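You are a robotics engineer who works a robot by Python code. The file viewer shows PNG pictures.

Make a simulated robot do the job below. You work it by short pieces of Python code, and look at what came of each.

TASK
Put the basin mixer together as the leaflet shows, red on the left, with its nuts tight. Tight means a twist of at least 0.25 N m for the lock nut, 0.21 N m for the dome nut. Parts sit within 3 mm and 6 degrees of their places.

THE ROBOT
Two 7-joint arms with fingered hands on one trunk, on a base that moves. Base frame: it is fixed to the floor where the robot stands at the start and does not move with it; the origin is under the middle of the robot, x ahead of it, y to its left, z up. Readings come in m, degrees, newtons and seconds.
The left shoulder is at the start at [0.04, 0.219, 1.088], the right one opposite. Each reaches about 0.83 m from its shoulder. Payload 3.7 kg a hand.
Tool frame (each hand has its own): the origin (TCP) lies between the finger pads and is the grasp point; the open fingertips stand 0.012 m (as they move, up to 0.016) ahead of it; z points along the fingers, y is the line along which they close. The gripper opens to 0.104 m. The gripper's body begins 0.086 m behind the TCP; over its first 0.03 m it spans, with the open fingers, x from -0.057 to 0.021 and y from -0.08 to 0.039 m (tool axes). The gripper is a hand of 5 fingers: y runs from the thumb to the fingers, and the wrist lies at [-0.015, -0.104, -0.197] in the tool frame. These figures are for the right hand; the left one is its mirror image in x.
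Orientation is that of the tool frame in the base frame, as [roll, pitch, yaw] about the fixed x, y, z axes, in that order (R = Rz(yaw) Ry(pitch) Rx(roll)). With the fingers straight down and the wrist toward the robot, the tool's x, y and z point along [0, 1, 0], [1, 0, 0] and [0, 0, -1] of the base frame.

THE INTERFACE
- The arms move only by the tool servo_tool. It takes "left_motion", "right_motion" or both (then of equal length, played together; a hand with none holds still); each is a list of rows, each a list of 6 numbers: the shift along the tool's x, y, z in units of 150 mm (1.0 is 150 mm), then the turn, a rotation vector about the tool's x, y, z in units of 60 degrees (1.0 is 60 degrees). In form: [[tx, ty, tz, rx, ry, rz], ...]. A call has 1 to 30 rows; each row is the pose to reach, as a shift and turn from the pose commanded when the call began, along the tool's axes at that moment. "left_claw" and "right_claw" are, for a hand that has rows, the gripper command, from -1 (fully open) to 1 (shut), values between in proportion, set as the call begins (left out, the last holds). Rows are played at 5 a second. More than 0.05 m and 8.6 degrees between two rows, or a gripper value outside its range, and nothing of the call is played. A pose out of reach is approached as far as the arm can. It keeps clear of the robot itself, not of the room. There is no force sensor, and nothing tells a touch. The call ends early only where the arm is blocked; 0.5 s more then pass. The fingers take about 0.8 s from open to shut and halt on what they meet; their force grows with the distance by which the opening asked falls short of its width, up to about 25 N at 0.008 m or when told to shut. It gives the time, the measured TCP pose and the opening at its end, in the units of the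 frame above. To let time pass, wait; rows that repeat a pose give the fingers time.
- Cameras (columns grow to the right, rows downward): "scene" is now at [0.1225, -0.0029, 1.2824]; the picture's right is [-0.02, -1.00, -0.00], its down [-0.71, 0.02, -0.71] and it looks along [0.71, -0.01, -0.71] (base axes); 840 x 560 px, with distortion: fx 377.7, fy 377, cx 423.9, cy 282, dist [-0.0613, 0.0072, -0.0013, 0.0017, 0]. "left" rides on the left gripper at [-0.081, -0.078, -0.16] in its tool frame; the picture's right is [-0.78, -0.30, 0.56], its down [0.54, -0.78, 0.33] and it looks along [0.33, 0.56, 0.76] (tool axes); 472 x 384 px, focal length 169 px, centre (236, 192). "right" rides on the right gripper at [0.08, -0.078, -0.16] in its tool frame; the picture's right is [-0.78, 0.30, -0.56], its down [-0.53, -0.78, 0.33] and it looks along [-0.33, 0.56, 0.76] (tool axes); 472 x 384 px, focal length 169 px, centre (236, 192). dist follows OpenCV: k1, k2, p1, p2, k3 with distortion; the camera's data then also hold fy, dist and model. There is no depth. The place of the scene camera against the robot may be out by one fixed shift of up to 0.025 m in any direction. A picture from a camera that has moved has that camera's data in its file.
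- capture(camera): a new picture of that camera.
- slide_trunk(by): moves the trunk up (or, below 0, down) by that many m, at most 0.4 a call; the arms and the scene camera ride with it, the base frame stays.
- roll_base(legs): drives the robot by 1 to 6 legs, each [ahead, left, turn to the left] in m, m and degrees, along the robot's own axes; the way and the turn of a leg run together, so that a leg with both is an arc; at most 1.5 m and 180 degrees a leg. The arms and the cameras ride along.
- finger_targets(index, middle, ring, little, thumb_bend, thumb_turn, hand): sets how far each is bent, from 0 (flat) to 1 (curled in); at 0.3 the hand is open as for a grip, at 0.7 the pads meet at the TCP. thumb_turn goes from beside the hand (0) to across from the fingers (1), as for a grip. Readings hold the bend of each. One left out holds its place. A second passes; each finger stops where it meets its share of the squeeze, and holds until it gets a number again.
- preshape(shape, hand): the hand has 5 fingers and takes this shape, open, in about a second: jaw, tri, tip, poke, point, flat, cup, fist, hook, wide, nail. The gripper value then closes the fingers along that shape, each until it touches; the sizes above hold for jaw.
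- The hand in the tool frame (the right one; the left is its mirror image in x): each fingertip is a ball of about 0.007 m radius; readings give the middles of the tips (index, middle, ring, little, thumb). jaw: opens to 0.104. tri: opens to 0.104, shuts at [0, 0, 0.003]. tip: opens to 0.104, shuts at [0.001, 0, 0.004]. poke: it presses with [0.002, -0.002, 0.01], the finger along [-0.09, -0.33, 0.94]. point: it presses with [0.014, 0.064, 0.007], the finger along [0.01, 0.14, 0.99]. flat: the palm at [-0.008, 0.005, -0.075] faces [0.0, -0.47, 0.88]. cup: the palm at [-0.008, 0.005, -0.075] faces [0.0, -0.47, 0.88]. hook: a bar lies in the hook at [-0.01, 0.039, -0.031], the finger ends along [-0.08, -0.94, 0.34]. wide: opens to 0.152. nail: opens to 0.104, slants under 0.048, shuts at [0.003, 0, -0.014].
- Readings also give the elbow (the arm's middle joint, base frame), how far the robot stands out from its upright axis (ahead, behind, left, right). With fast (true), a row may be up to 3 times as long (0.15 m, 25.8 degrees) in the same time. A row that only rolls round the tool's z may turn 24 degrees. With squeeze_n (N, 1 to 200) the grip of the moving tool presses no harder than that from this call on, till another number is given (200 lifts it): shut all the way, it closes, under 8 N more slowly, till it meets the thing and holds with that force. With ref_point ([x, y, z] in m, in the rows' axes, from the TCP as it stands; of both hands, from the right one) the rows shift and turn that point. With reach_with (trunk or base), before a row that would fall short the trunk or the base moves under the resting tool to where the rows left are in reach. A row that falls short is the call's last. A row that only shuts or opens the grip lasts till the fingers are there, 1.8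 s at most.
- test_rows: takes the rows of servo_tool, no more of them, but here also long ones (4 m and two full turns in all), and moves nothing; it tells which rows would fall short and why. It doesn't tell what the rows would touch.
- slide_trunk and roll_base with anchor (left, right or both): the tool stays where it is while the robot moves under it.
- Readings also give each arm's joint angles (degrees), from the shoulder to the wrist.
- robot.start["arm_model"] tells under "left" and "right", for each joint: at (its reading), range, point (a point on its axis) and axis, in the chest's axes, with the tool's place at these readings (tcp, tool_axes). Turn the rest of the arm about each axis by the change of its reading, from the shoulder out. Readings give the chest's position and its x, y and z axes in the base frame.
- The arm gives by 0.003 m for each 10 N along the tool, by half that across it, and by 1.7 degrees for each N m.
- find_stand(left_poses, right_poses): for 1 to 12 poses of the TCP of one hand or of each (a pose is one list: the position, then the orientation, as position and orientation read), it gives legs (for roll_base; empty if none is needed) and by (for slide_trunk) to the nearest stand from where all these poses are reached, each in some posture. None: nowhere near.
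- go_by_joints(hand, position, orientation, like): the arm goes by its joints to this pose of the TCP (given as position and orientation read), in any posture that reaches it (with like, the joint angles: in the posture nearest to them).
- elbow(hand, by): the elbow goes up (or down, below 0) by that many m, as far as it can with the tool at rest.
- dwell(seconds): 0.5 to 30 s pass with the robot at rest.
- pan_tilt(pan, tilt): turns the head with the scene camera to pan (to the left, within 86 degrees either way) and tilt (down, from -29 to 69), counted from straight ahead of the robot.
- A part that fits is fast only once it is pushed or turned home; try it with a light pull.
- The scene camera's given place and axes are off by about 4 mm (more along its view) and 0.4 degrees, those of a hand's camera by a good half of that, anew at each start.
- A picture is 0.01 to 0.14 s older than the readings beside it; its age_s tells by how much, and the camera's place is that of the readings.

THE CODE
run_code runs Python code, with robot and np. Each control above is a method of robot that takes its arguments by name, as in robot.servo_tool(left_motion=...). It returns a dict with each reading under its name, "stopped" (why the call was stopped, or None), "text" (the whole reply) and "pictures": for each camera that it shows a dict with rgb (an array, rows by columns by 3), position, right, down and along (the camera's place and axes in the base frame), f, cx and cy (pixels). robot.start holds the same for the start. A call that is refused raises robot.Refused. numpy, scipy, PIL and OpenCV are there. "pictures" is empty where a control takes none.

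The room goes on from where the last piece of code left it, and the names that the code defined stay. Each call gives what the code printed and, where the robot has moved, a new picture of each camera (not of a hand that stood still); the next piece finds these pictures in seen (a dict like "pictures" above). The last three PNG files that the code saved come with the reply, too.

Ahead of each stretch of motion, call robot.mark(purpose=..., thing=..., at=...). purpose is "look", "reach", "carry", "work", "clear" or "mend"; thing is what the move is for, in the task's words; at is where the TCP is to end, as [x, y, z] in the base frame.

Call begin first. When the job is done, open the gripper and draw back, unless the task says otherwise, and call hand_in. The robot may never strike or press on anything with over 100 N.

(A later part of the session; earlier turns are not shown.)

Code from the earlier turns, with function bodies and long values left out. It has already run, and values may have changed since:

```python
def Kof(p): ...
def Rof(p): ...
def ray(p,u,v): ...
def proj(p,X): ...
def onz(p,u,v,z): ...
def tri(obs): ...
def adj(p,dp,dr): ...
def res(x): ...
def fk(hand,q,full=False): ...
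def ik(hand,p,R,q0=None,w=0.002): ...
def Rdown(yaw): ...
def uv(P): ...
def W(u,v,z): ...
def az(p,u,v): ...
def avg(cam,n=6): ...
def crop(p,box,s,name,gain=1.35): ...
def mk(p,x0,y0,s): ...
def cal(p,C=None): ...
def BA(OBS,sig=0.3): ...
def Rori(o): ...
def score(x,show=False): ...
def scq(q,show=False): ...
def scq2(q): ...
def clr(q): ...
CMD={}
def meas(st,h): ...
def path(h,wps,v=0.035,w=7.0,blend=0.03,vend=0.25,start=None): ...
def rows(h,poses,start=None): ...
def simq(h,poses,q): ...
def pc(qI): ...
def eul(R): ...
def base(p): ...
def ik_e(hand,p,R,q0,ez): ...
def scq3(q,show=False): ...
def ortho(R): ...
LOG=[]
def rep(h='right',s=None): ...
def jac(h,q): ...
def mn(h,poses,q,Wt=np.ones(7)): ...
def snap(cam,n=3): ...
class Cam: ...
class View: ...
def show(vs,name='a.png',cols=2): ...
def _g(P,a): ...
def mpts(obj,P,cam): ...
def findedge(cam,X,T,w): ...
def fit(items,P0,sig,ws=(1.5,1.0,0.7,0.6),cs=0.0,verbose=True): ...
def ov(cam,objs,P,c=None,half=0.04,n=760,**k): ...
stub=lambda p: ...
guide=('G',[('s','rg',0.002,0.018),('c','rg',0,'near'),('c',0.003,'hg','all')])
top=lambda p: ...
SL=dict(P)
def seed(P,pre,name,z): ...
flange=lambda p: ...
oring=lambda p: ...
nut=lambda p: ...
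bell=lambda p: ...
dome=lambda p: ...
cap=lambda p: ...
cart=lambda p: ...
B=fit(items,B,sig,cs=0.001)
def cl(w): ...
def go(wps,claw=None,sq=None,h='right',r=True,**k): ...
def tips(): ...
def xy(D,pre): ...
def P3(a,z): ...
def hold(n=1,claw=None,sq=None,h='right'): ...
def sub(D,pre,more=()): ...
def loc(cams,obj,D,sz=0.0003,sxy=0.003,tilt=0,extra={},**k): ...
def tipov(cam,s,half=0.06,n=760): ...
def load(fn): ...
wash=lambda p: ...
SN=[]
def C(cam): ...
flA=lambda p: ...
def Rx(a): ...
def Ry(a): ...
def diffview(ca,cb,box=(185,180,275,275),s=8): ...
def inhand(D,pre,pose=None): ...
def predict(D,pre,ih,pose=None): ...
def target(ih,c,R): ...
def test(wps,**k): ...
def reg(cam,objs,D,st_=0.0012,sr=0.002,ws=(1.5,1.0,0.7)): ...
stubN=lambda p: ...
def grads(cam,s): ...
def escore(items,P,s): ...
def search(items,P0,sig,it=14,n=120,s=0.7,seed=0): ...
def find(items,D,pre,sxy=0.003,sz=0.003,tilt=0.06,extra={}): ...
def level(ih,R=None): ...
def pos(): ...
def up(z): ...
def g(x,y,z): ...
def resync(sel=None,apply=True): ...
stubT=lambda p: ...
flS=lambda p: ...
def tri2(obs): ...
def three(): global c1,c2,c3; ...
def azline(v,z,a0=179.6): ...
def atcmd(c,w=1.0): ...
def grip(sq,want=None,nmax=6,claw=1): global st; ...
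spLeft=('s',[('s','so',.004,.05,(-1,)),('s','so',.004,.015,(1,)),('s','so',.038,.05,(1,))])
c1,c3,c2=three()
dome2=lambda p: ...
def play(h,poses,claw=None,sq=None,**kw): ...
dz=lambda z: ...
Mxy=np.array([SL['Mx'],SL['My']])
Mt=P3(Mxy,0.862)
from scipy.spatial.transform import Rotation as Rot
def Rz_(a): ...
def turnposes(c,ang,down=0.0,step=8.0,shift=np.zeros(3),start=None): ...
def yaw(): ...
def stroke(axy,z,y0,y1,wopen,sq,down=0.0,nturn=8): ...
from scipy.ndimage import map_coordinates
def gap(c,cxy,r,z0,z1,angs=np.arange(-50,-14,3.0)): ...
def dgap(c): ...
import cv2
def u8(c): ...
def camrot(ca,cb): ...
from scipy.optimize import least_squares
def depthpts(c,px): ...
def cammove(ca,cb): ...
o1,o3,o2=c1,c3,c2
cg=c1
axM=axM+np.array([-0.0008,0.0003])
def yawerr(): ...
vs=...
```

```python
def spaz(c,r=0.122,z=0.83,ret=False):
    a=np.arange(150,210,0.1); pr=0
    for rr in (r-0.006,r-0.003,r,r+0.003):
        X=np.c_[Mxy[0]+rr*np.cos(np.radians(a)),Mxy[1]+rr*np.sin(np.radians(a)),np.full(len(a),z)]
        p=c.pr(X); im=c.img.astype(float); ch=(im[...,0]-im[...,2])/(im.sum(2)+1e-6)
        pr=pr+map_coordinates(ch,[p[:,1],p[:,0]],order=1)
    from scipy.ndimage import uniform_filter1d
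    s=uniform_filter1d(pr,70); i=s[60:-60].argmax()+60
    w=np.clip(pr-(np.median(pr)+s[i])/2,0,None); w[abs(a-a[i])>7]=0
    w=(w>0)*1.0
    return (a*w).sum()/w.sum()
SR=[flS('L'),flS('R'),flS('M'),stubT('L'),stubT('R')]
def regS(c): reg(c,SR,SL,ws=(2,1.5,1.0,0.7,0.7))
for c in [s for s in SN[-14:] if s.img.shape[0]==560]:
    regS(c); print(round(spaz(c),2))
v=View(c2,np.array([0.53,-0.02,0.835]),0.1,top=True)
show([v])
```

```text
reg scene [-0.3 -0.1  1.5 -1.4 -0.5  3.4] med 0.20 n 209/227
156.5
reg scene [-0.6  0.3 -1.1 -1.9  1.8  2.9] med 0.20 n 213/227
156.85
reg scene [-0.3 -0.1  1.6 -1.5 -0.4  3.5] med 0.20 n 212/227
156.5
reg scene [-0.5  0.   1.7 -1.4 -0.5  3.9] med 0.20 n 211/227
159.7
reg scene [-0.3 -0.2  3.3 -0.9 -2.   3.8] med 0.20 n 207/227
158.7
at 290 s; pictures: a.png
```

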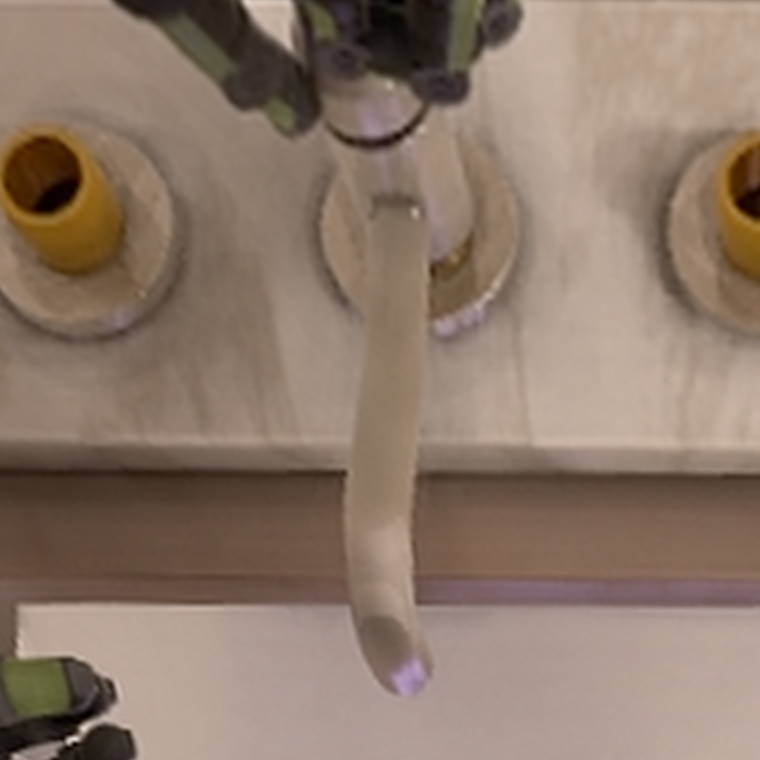

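```python
def spaz(c,r=0.139,z=0.835):
    a=np.arange(165,196,0.1); pr=0
    im=c.img.astype(float); ch=(im[...,0]-im[...,2])/(im.sum(2)+1e-6)
    for rr in (r-0.002,r,r+0.002):
        X=np.c_[Mxy[0]+rr*np.cos(np.radians(a)),Mxy[1]+rr*np.sin(np.radians(a)),np.full(len(a),z)]
        p=c.pr(X); pr=pr+map_coordinates(ch,[p[:,1],p[:,0]],order=1)
    w=(pr>(np.percentile(pr,30)+np.percentile(pr,92))/2)*1.0
    return (a*w).sum()/w.sum()
for c in [s for s in SN[-14:] if s.img.shape[0]==560]: print(round(spaz(c),2))
v=View(c2,np.array([0.53,-0.02,0.84]),0.1,top=True); azline(v,0.84); show([v])
```

```text
182.95
182.9
182.95
182.6
180.29
at 290 s; pictures: a.png
```

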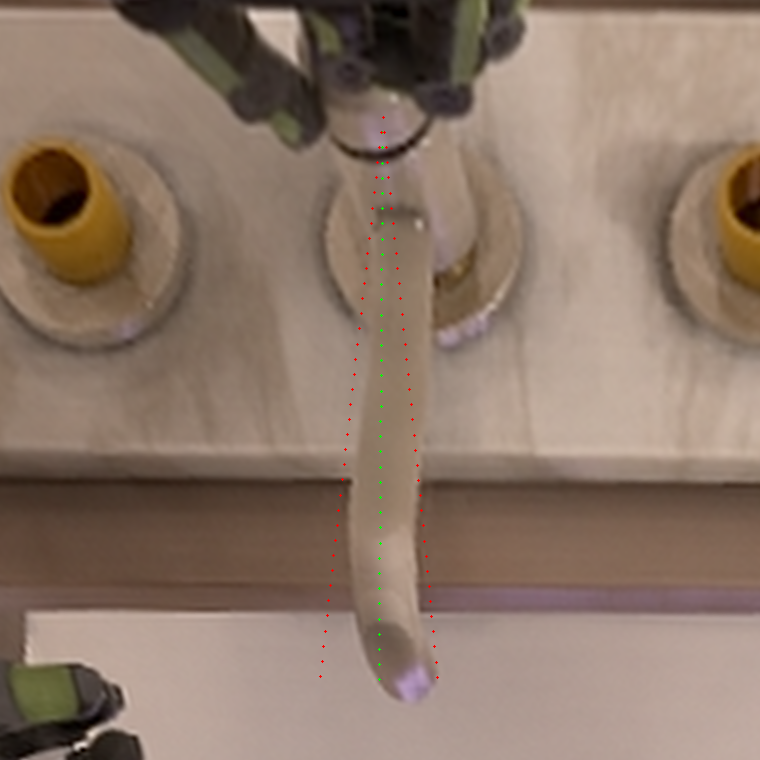

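```python
def regrip(axy,z,y0,wopen,sq):
    p=P3(axy,z); ya=yaw(); ps=[CMD['right']]
    if np.linalg.norm(CMD['right'][0]-p)>1e-5 or CMD['right'][1][2,2]>-0.999999: ps.append((p,Rdown(ya)))
    n=int(np.ceil(abs(y0-ya)/23.5))
    ps+=[(p,Rdown(ya+(y0-ya)*i/n)) for i in range(1,n+1)]
    play('right',ps,claw=cl(wopen))
def roll(y1,first=False,sq=None,step=23.0):
    p=CMD['right'][0]; ya=yaw(); n=int(np.ceil(abs(y1-ya)/step))
    ps=([(p,Rdown(ya))] if first else [])+[(p,Rdown(ya+(y1-ya)*i/n)) for i in range(1,n+1)]
    play('right',ps,claw=1 if first else None,sq=sq); rep()
def SA():
    c=C('scene'); regS(c); a=spaz(c); print('spout',round(a,2)); return a
regrip(axM,0.866,72,0.046,200)
a0=SA()
for k,y in enumerate((55,10,-62)):
    roll(y,first=k==0,sq=200)
    a=SA()
    if a<a0-1.5: break
three(); reg(c3,[flS('L'),stubT('L'),spLeft,flS('M')],SL,ws=(2.5,2,1.5,1,0.7)); dgap(c3)
show([View(c3,Mt,0.03),View(c2,np.array([0.53,-0.02,0.83]),0.11)])
```

```text
reg scene [-0.4 -0.2  3.4 -0.9 -1.8  4. ] med 0.20 n 214/227
spout 180.15
right t 295.2 at [ 0.5972 -0.0187  0.8642] err mm [-1.1  1.4 -1.8] rot [-0.   0.  -0.1] w 0.0203 elb [ 0.554 -0.399  1.139] q [100, 11, -105, 108, -115, 49, -125]
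reg scene [-0.5 -0.1  1.8 -1.4 -0.4  3.8] med 0.21 n 207/227
spout 179.25
right t 296.1 at [ 0.5975 -0.0195  0.8642] err mm [-0.8  0.6 -1.8] rot [-0.05 -0.31 -0.1 ] w 0.0199 elb [ 0.559 -0.335  1.12 ] q [96, 0, -100, 107, -125, 84, -78]
reg scene [-0.5  0.1  1.6 -1.3 -0.3  3.7] med 0.20 n 211/227
spout 178.05
reg left [ 0.2 -0.8  0.9 -1.4 -0.3 -0.2] med 0.19 n 156/158
spout top 845.70 nut bottom 849.55 gap 3.85
at 296 s; pictures: scene, right, a.png
```

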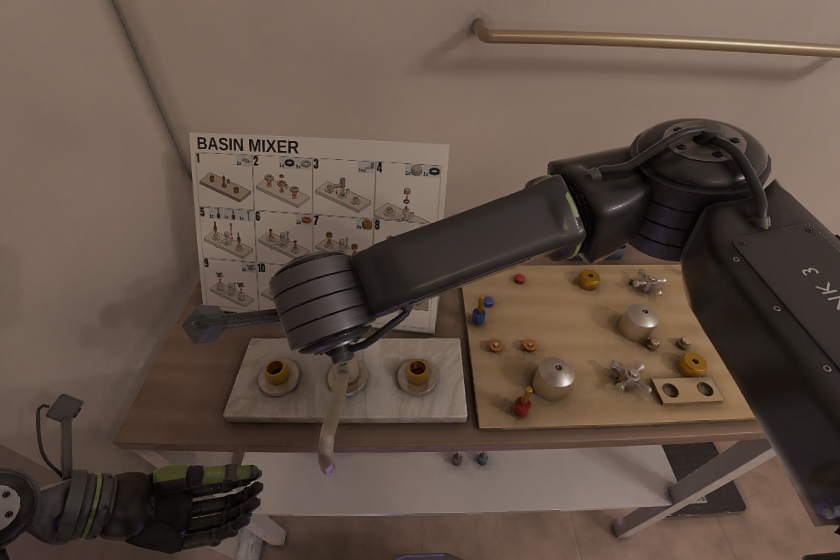

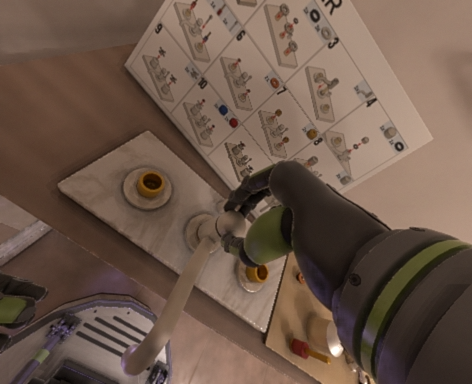

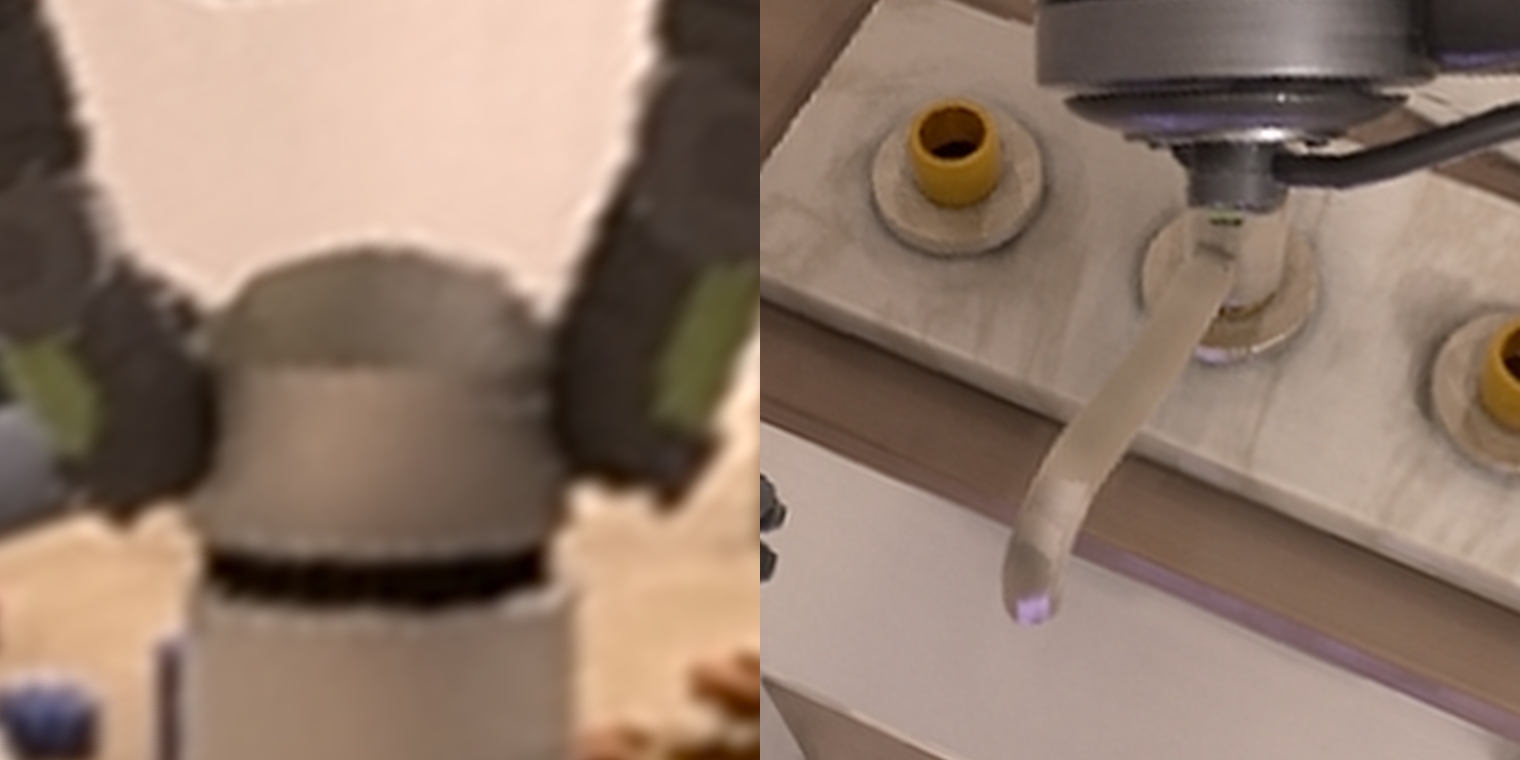

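```python
def regL(c):
    reg(c,[flS('L'),stubT('L'),spLeft,flS('M')],SL,ws=(2.5,2,1.5,1,0.7))
def spaz(c,r=0.139,z=0.835,lo=160):
    a=np.arange(lo,196,0.1); pr=0
    im=c.img.astype(float); ch=(im[...,0]-im[...,2])/(im.sum(2)+1e-6)
    for rr in (r-0.002,r,r+0.002):
        X=np.c_[Mxy[0]+rr*np.cos(np.radians(a)),Mxy[1]+rr*np.sin(np.radians(a)),np.full(len(a),z)]
        p=c.pr(X); pr=pr+map_coordinates(ch,[p[:,1],p[:,0]],order=1)
    w=(pr>(np.percentile(pr,30)+np.percentile(pr,94))/2)*1.0
    return (a*w).sum()/w.sum()
roll(-62); SA()
three(); regL(c3); dgap(c3); cg=c1
show([View(c3,Mt,0.03),View(c2,np.array([0.53,-0.02,0.83]),0.11)])
```

```text
right t 297.4 at [ 0.5987 -0.0199  0.864 ] err mm [ 0.4  0.2 -2. ] rot [-0.43 -0.46  0.3 ] w 0.0191 elb [ 0.529 -0.226  1.105] q [94, -20, -99, 74, -100, 115, -27]
reg scene [-0.4  0.1  1.2 -1.6 -0.2  4. ] med 0.20 n 216/227
spout 177.4
reg left [-0.1 -0.9  0.5 -1.5  0.5 -0.2] med 0.20 n 151/158
spout top 846.00 nut bottom 849.70 gap 3.70
at 297 s; pictures: scene, right, a.png
```

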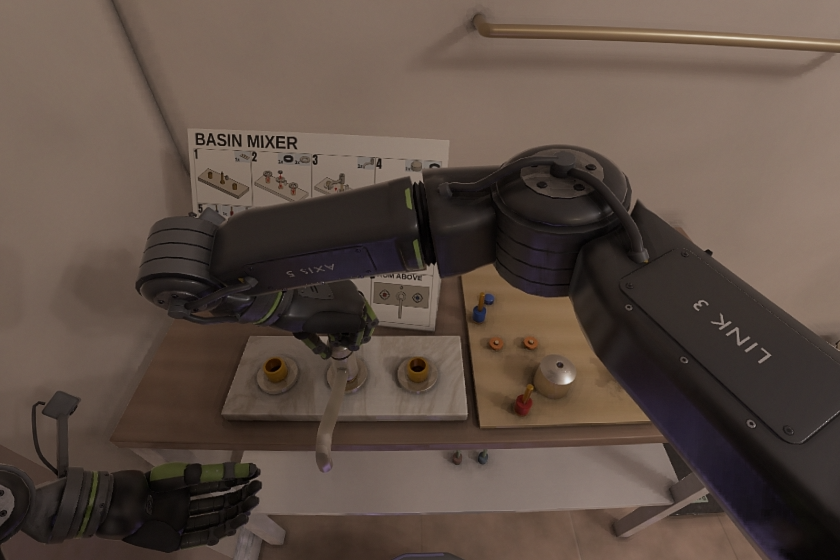

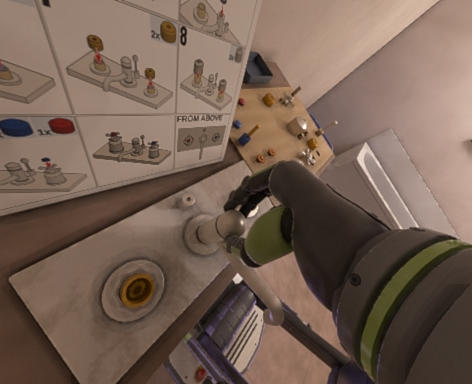

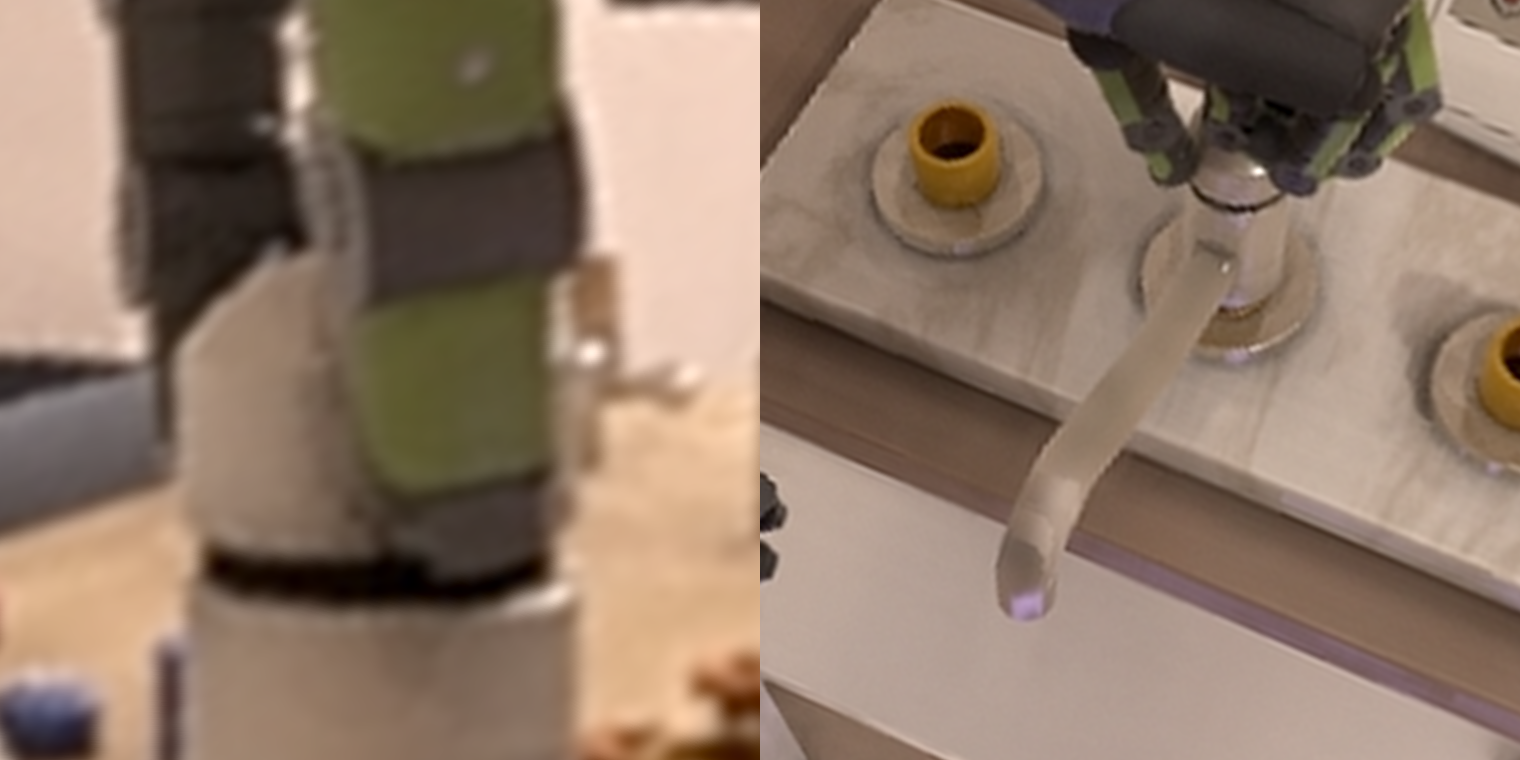

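```python
print(tips()[[0,1,4]])
hold(1,claw=cl(0.046))
three(); cammove(cg,c1); regL(c3); dgap(c3); regS(c2); print(spaz(c2))
o1,o3=c1,c3
show([View(c3,Mt,0.03),View(c1,Mt,0.03)])
```

```text
[[ 0.01    0.0164  0.0037]
 [-0.01    0.017   0.0047]
 [-0.0055 -0.0207  0.0016]]
right t 298.9 at [ 0.598  -0.0196  0.8662] err mm [-0.3  0.5  0.2] rot [-0.08 -0.27 -0.2 ] w 0.0472 elb [ 0.533 -0.228  1.104] q [94, -20, -98, 74, -100, 115, -27]
TCP shift mm [-1.45 -0.37  1.95] turn deg (table axes) [ 0.38   0.085 -0.492] sd [0.019 0.023 0.043 0.008 0.015 0.007] med 0.094
reg left [ 0.3 -1.3  1.  -1.4  0.  -0.3] med 0.19 n 149/158
spout top 845.70 nut bottom 849.65 gap 3.95
reg scene [-0.3 -0.1  1.4 -1.7 -0.7  3.8] med 0.20 n 213/227
177.949999999999
at 299 s; pictures: scene, right, a.png
```

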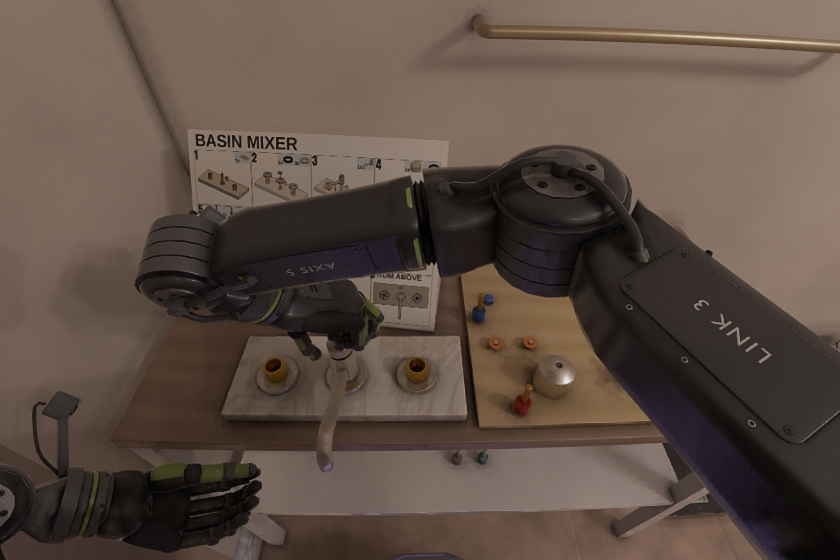

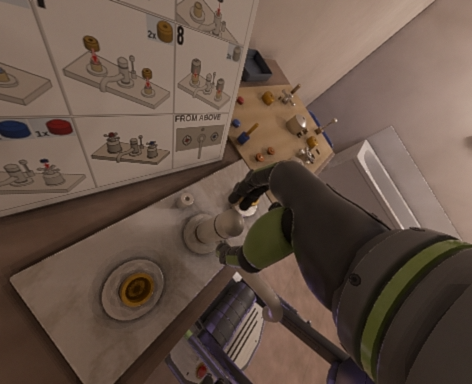

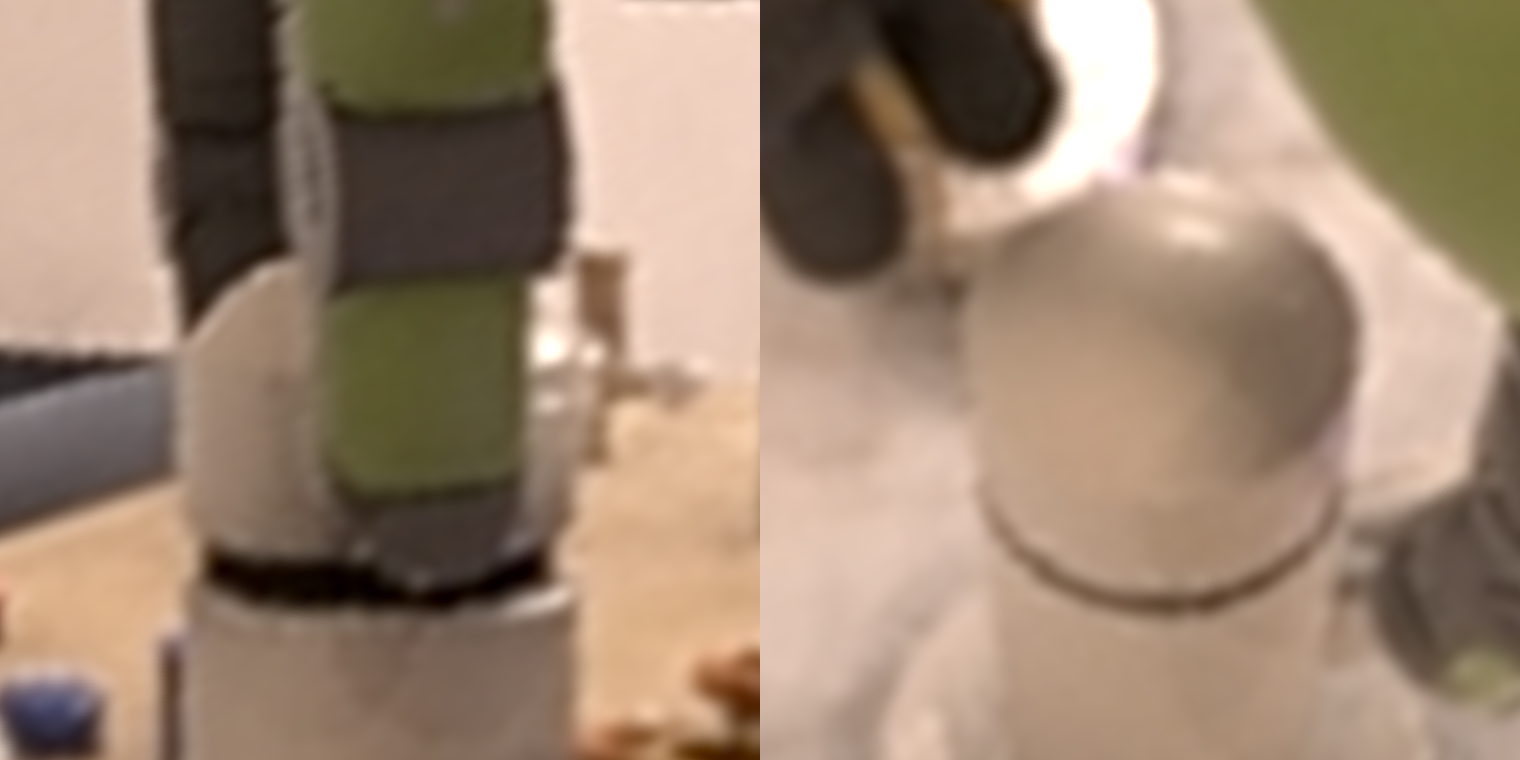

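```python
regrip(axM,0.8655,-2,0.046,200)
roll(-62,first=True,sq=200,step=15); print(tips()[[0,1,4]])
three(); cg=c1
robot.mark(purpose='clear',thing='dome nut',at=base(P3(axM,0.90)))
hold(1,claw=cl(0.046))
three(); cammove(cg,c1); regL(c3); dgap(c3); regS(c2); print(spaz(c2))
v=View(c2,np.array([0.53,-0.02,0.84]),0.1,top=True); azline(v,0.84)
show([View(c3,Mt,0.03),v])
```

```text
right t 303.1 at [ 0.5935 -0.0228  0.8626] err mm [-4.8 -2.7 -2.9] rot [-0.9  0.2 -0.2] w 0.0181 elb [ 0.535 -0.228  1.102] q [93, -20, -98, 74, -101, 116, -27]
[[ 0.0085  0.0178  0.0037]
 [-0.0089  0.0121  0.0012]
 [-0.0065 -0.0163  0.0002]]
right t 304.5 at [ 0.5988 -0.0202  0.8656] err mm [ 0.5 -0.1  0.1] rot [-0.49  0.08 -0.1 ] w 0.0475 elb [ 0.533 -0.225  1.099] q [93, -20, -98, 74, -101, 116, -27]
TCP shift mm [4.34 2.77 3.04] turn deg (table axes) [ 0.446 -0.018  0.096] sd [0.027 0.029 0.054 0.008 0.019 0.008] med 0.162
reg left [-0.6 -2.4  0.2 -2.3  0.7  0.6] med 0.20 n 152/158
spout top 845.60 nut bottom 849.70 gap 4.10
reg scene [-0.9 -0.6  1.8 -2.3  0.   3.9] med 0.20 n 212/227
177.69999999999902
at 305 s; pictures: scene, a.png
```

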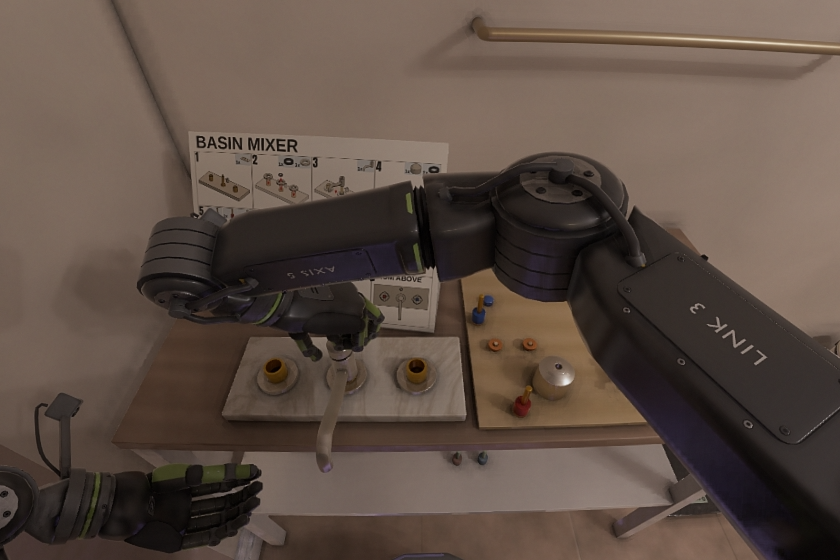

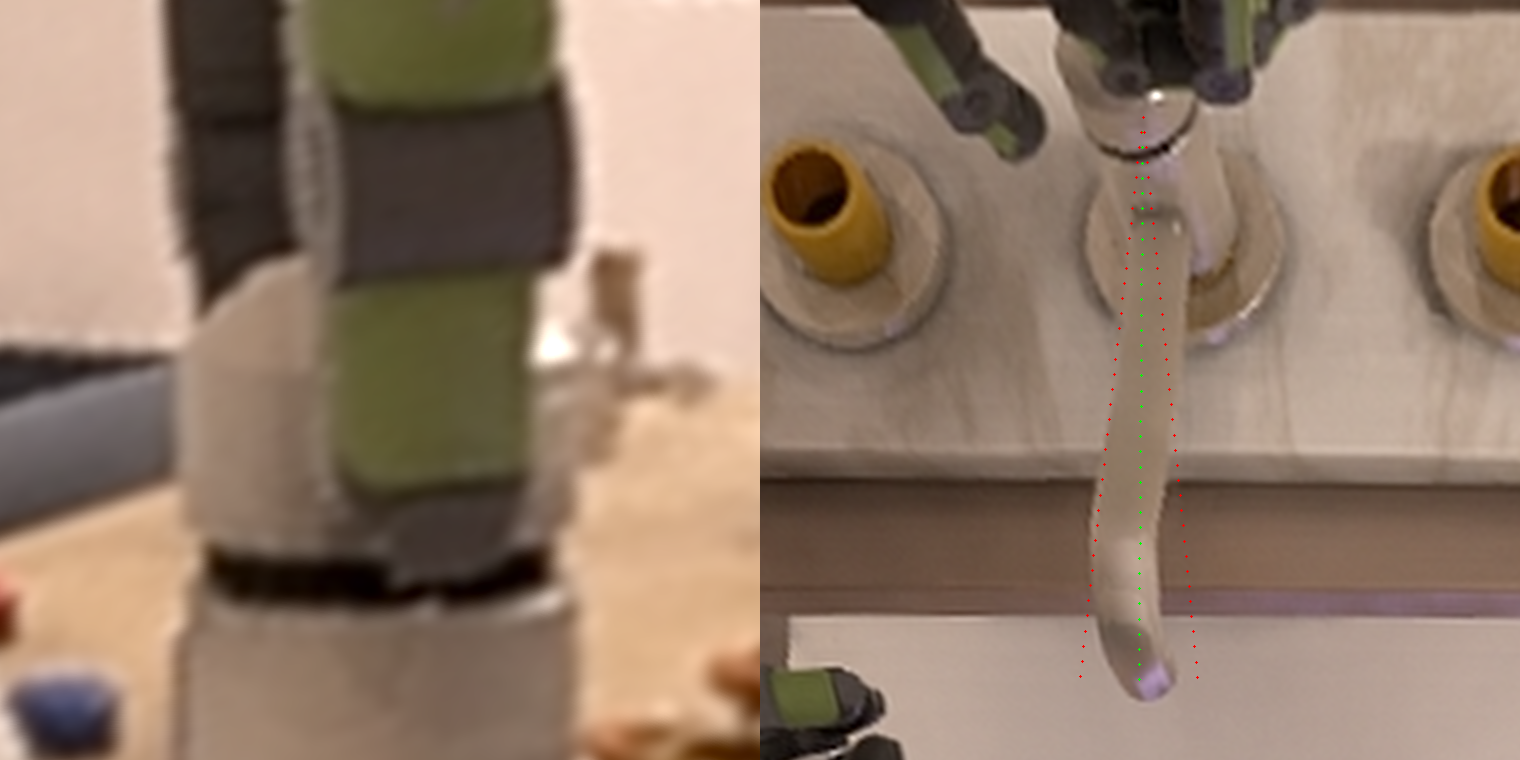

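```python
sc=[s for s in SN[-12:] if s.img.shape[0]==560]
for cc in (sc[0],sc[-1]):
    regS(cc); D=dict(B)
    for pre,mod in (('cb',cart),('cr_',cart),('w1',wash),('w2',wash),('b1',bell)):
        D=search([(cc,mod(pre))],D,{pre+'x':0.002,pre+'y':0.002}); D=fit([(cc,mod(pre))],D,{pre+'x':0.003,pre+'y':0.003})
cxy=xy(B,'cr_')
wps=[(P3(axM,0.905),None,0.02),(np.array([0.575,-0.15,0.915]),Rdown(-5),0.04),(P3(cxy,0.895),Rdown(35),0.04),(P3(cxy,0.865),Rdown(35),0.03)]
test(wps+[(P3(cxy,0.815),Rdown(35),0.03)])
show([View(c2,P3(cxy,0.795),0.05),View(SN[104],P3(cxy,0.795),0.05)])
```

```text
reg scene [-0.4  0.1  1.2 -1.5 -0.2  3.8] med 0.19 n 212/227
cbx=712.8(0.3) cby=-226.2(0.1) | med res 0.20 px
cr_x=549.2(0.2) cr_y=-266.1(0.1) | med res 0.17 px
w1x=657.6(0.2) w1y=-247.0(0.2) | med res 0.11 px
w2x=656.9(0.2) w2y=-302.1(0.2) | med res 0.10 px
b1x=590.1(0.1) b1y=-320.2(0.1) | med res 0.20 px
reg scene [-0.1 -0.1  0.4 -0.6  0.   0.9] med 0.20 n 213/227
cbx=712.4(0.2) cby=-226.9(0.1) | med res 0.10 px
cr_x=548.7(0.2) cr_y=-267.3(0.1) | med res 0.18 px
w1x=657.3(0.2) w1y=-248.0(0.2) | med res 0.10 px
w2x=656.7(0.2) w2y=-303.2(0.2) | med res 0.11 px
b1x=589.8(0.1) b1y=-321.4(0.1) | med res 0.21 px
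21 every row is in reach
at 305 s; pictures: scene, a.png
```

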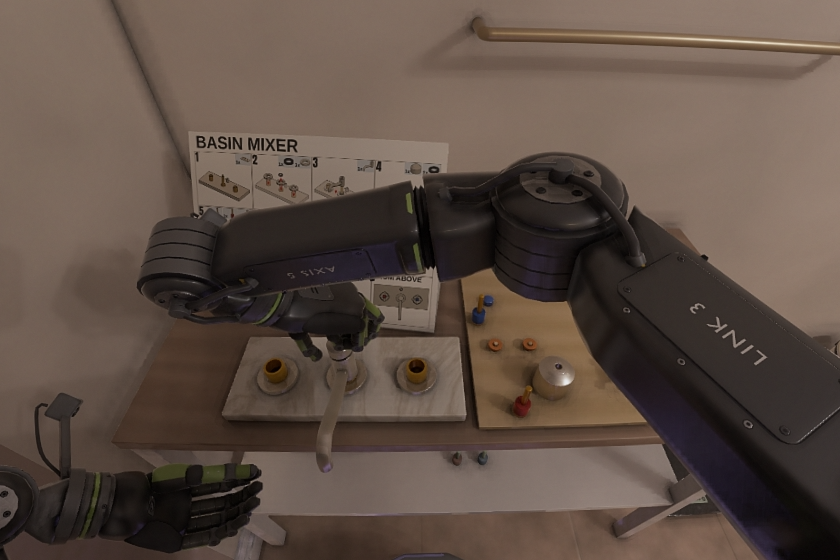

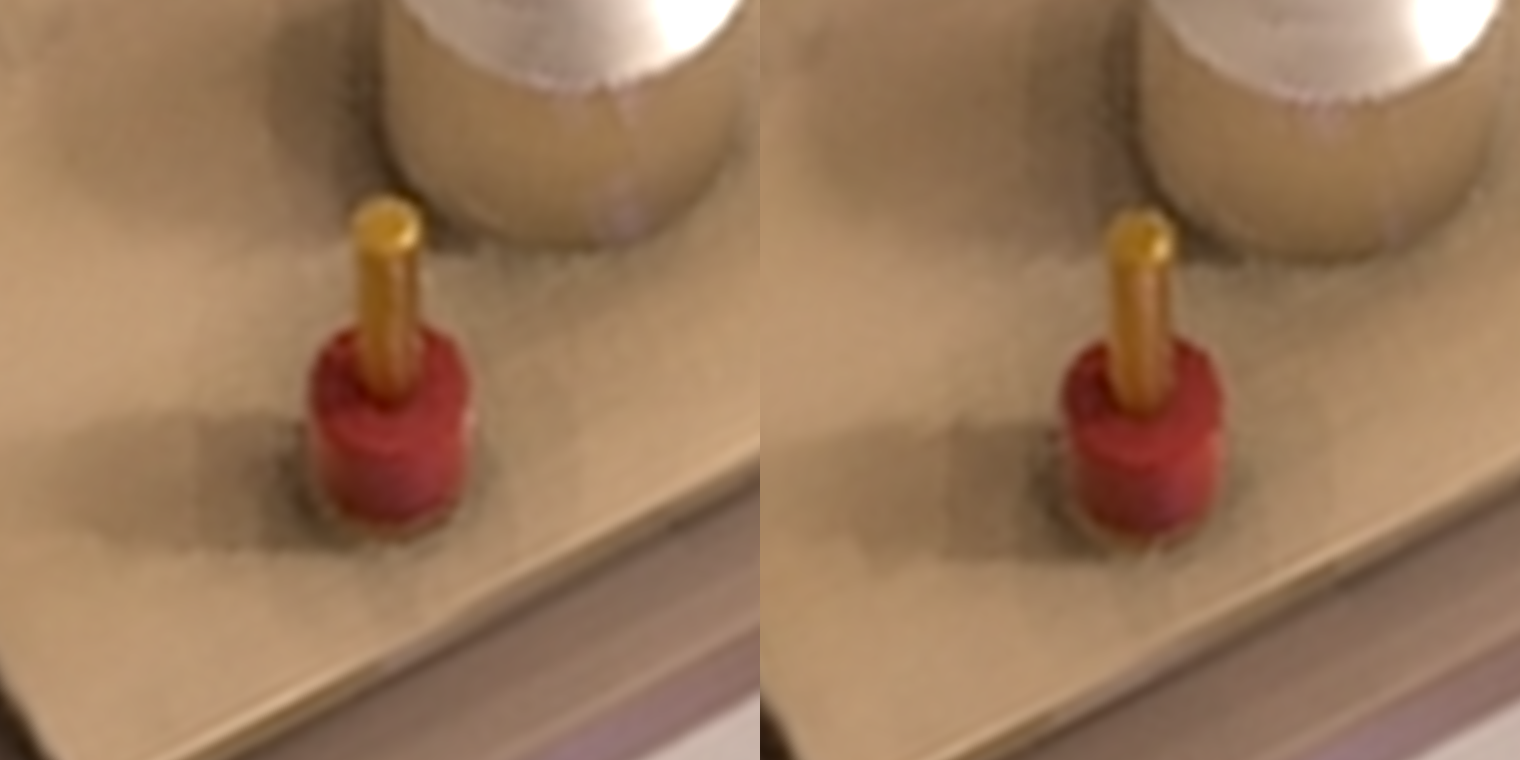

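```python
robot.mark(purpose='reach',thing='red cartridge',at=base(P3(cxy,0.815)))
go([(P3(axM,0.905),None,0.02),(np.array([0.575,-0.15,0.915]),Rdown(-5),0.04),(P3(cxy,0.895),Rdown(35),0.04),(P3(cxy,0.858),Rdown(35),0.03)])
three(); atcmd(c1)
D=dict(B)
it=[(c1,cart('cr_'))]
D=search(it,D,{'cr_x':0.003,'cr_y':0.003}); D=fit(it,D,{'cr_x':0.003,'cr_y':0.003})
show([ov(c1,[cart('cr_')],D,P3(cxy,0.795),0.05),View(c3,P3(Mxy,0.83),0.06)])
```

```text
right t 309.5 at [ 0.5468 -0.2651  0.8573] err mm [-1.5  0.8 -0.7] rot [-0.39 -0.15 -0.1 ] w 0.0474 elb [ 0.417 -0.619  1.116] q [102, 60, -112, 143, -129, 57, -119]
cr_x=550.4(0.2) cr_y=-266.5(0.1) | med res 0.10 px
at 310 s; pictures: scene, right, a.png
```

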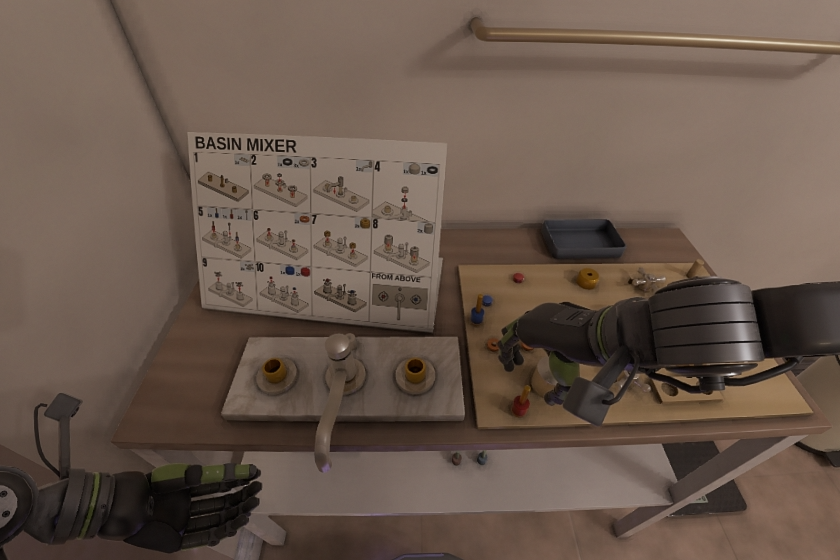

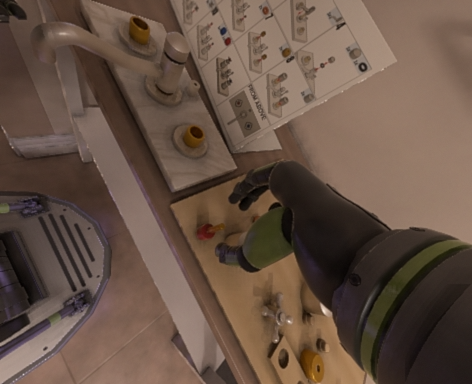

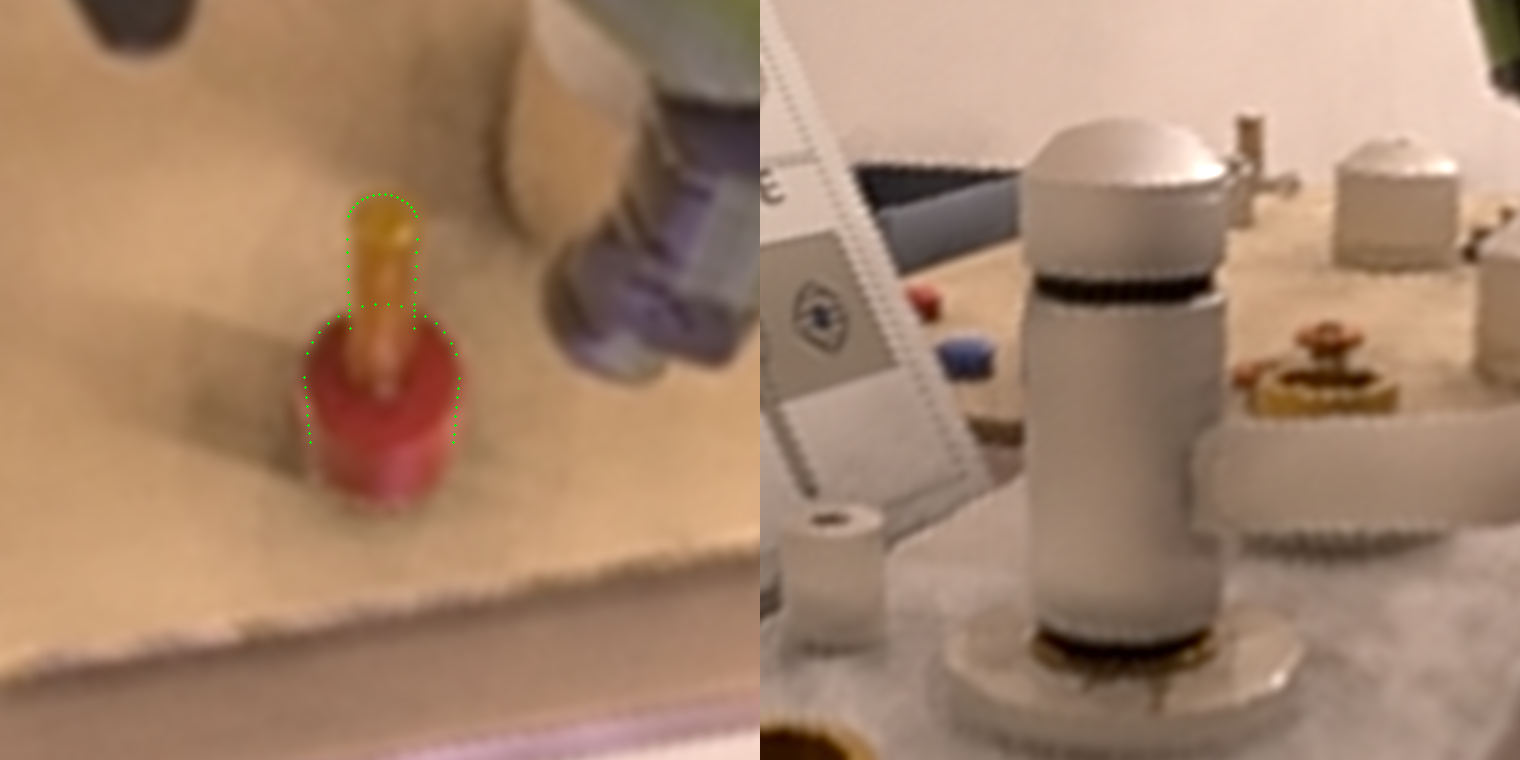

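```python
cxy=np.array([0.5499,-0.2663]); R=Rdown(35)
t=P3(cxy,0.816)-0.002*R[:,1]
go([(t+dz(0.02),R,0.015),(t,R,0.012)],claw=cl(0.022))
print(grip(6,want=0.012))
three(); atcmd(c1)
show([ov(c1,[cart('cr_')],D,P3(cxy,0.805),0.04),ov(c2,[cart('cr_')],B,P3(cxy,0.805),0.04)])
```

```text
right t 310.9 at [ 0.5474 -0.2677  0.8155] err mm [-0.9 -0.3 -0.5] rot [-0.39 -0.15 -0.1 ] w 0.0206 elb [ 0.42  -0.617  1.09 ] q [94, 59, -114, 141, -140, 55, -116]
right t 312.6 at [ 0.5474 -0.2677  0.8156] err mm [-0.9 -0.3 -0.4] rot [-0.39 -0.15 -0.1 ] w 0.0017 elb [ 0.42  -0.617  1.09 ] q [94, 59, -114, 141, -140, 55, -116]
 w 0.0017
[[ 0.0086  0.0049  0.0036]
 [-0.0088  0.0052  0.0039]
 [-0.0002 -0.0093  0.0018]]
True
at 313 s; pictures: scene, right, a.png
```

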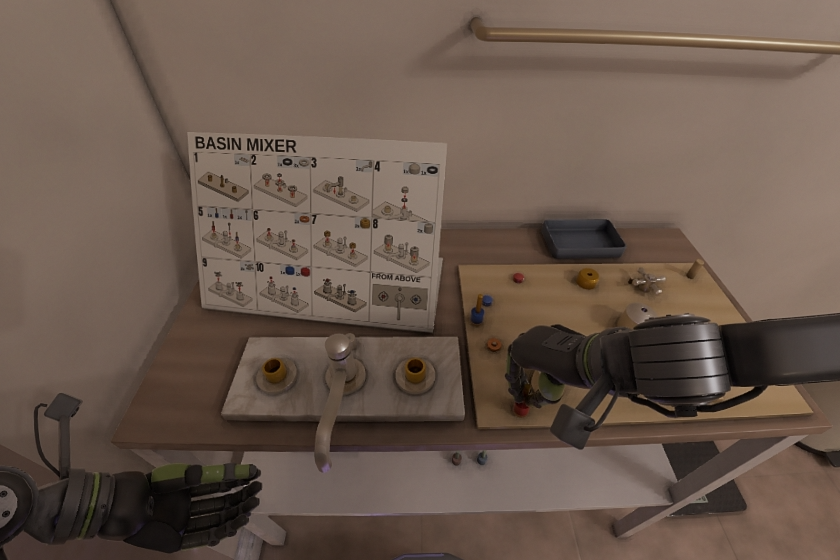

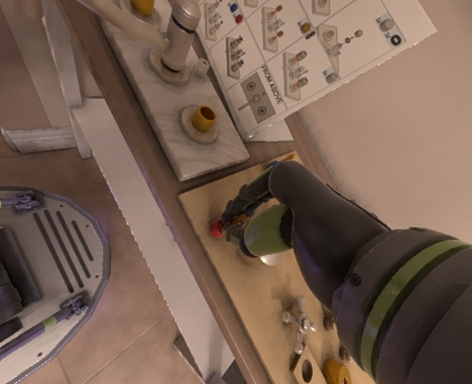

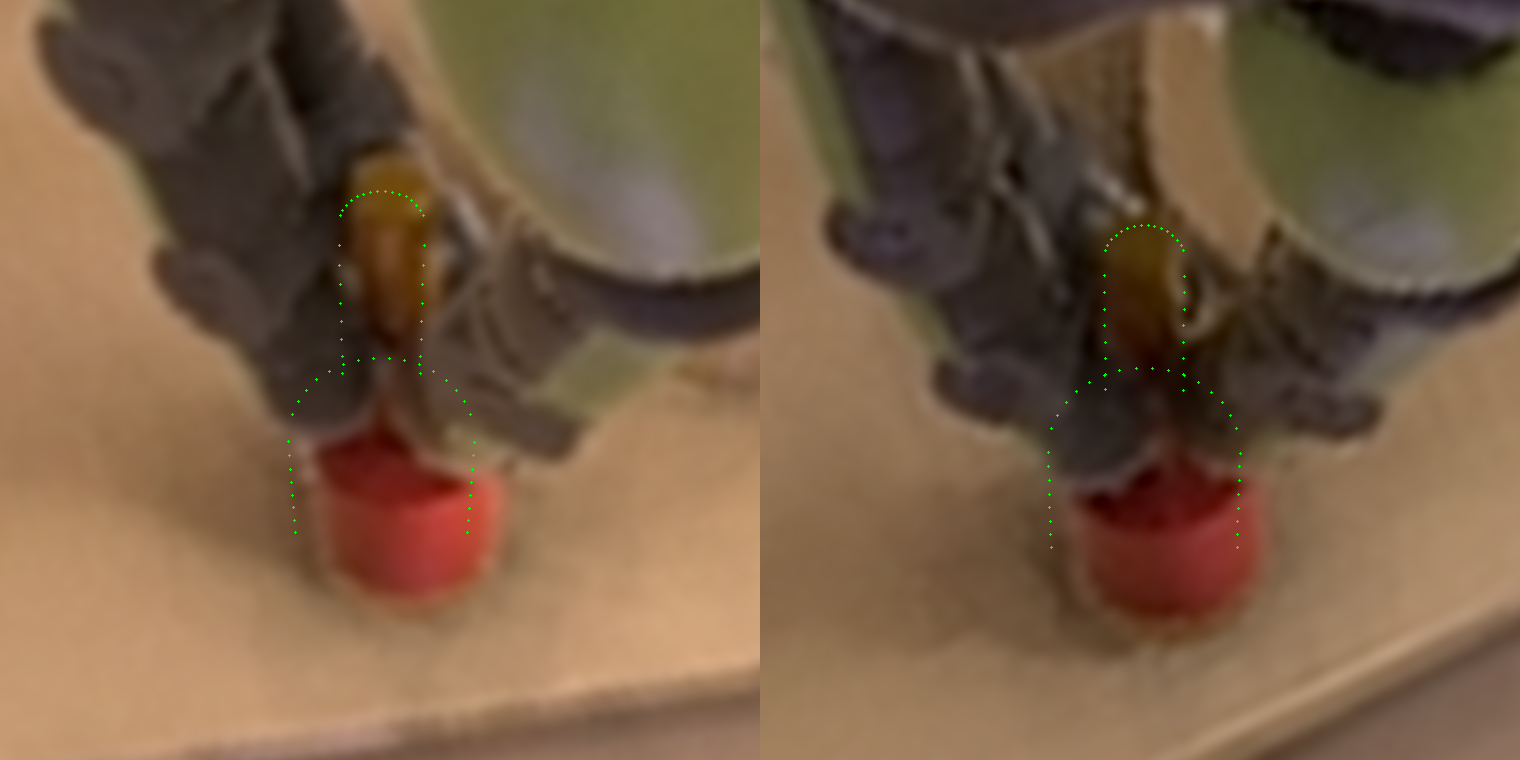

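```python
Lxy=np.array([SL['Lx'],SL['Ly']]); Rxy=np.array([SL['Rx'],SL['Ry']])
t=P3(Lxy+[0.0005,0.001],0.868)
wps=[(P3(pos()[:2],0.84),None,0.01),(P3(pos()[:2]+[0,0.01],0.90),None,0.03),(np.array([0.57,-0.10,0.94]),None,0.04),(np.array([0.595,0.04,0.94]),None,0.04),(P3(t[:2],0.905),None,0.03),(t,None,0.015)]
test(wps)
robot.mark(purpose='carry',thing='red cartridge',at=base(P3(Lxy,0.832)))
go(wps)
three()
Lt=P3(Lxy,0.835)
show([View(c1,Lt,0.05),View(c3,Lt,0.05),View(c2,Lt,0.05)])
```

```text
19 every row is in reach
right t 317.9 at [0.5999 0.0807 0.8661] err mm [-0.6 -0.6 -1.9] rot [-0.36 -0.01 -0.2 ] w 0.0003 elb [ 0.553 -0.28   1.081] q [90, -10, -93, 90, -125, 73, -109]
at 318 s; pictures: scene, right, a.png
```

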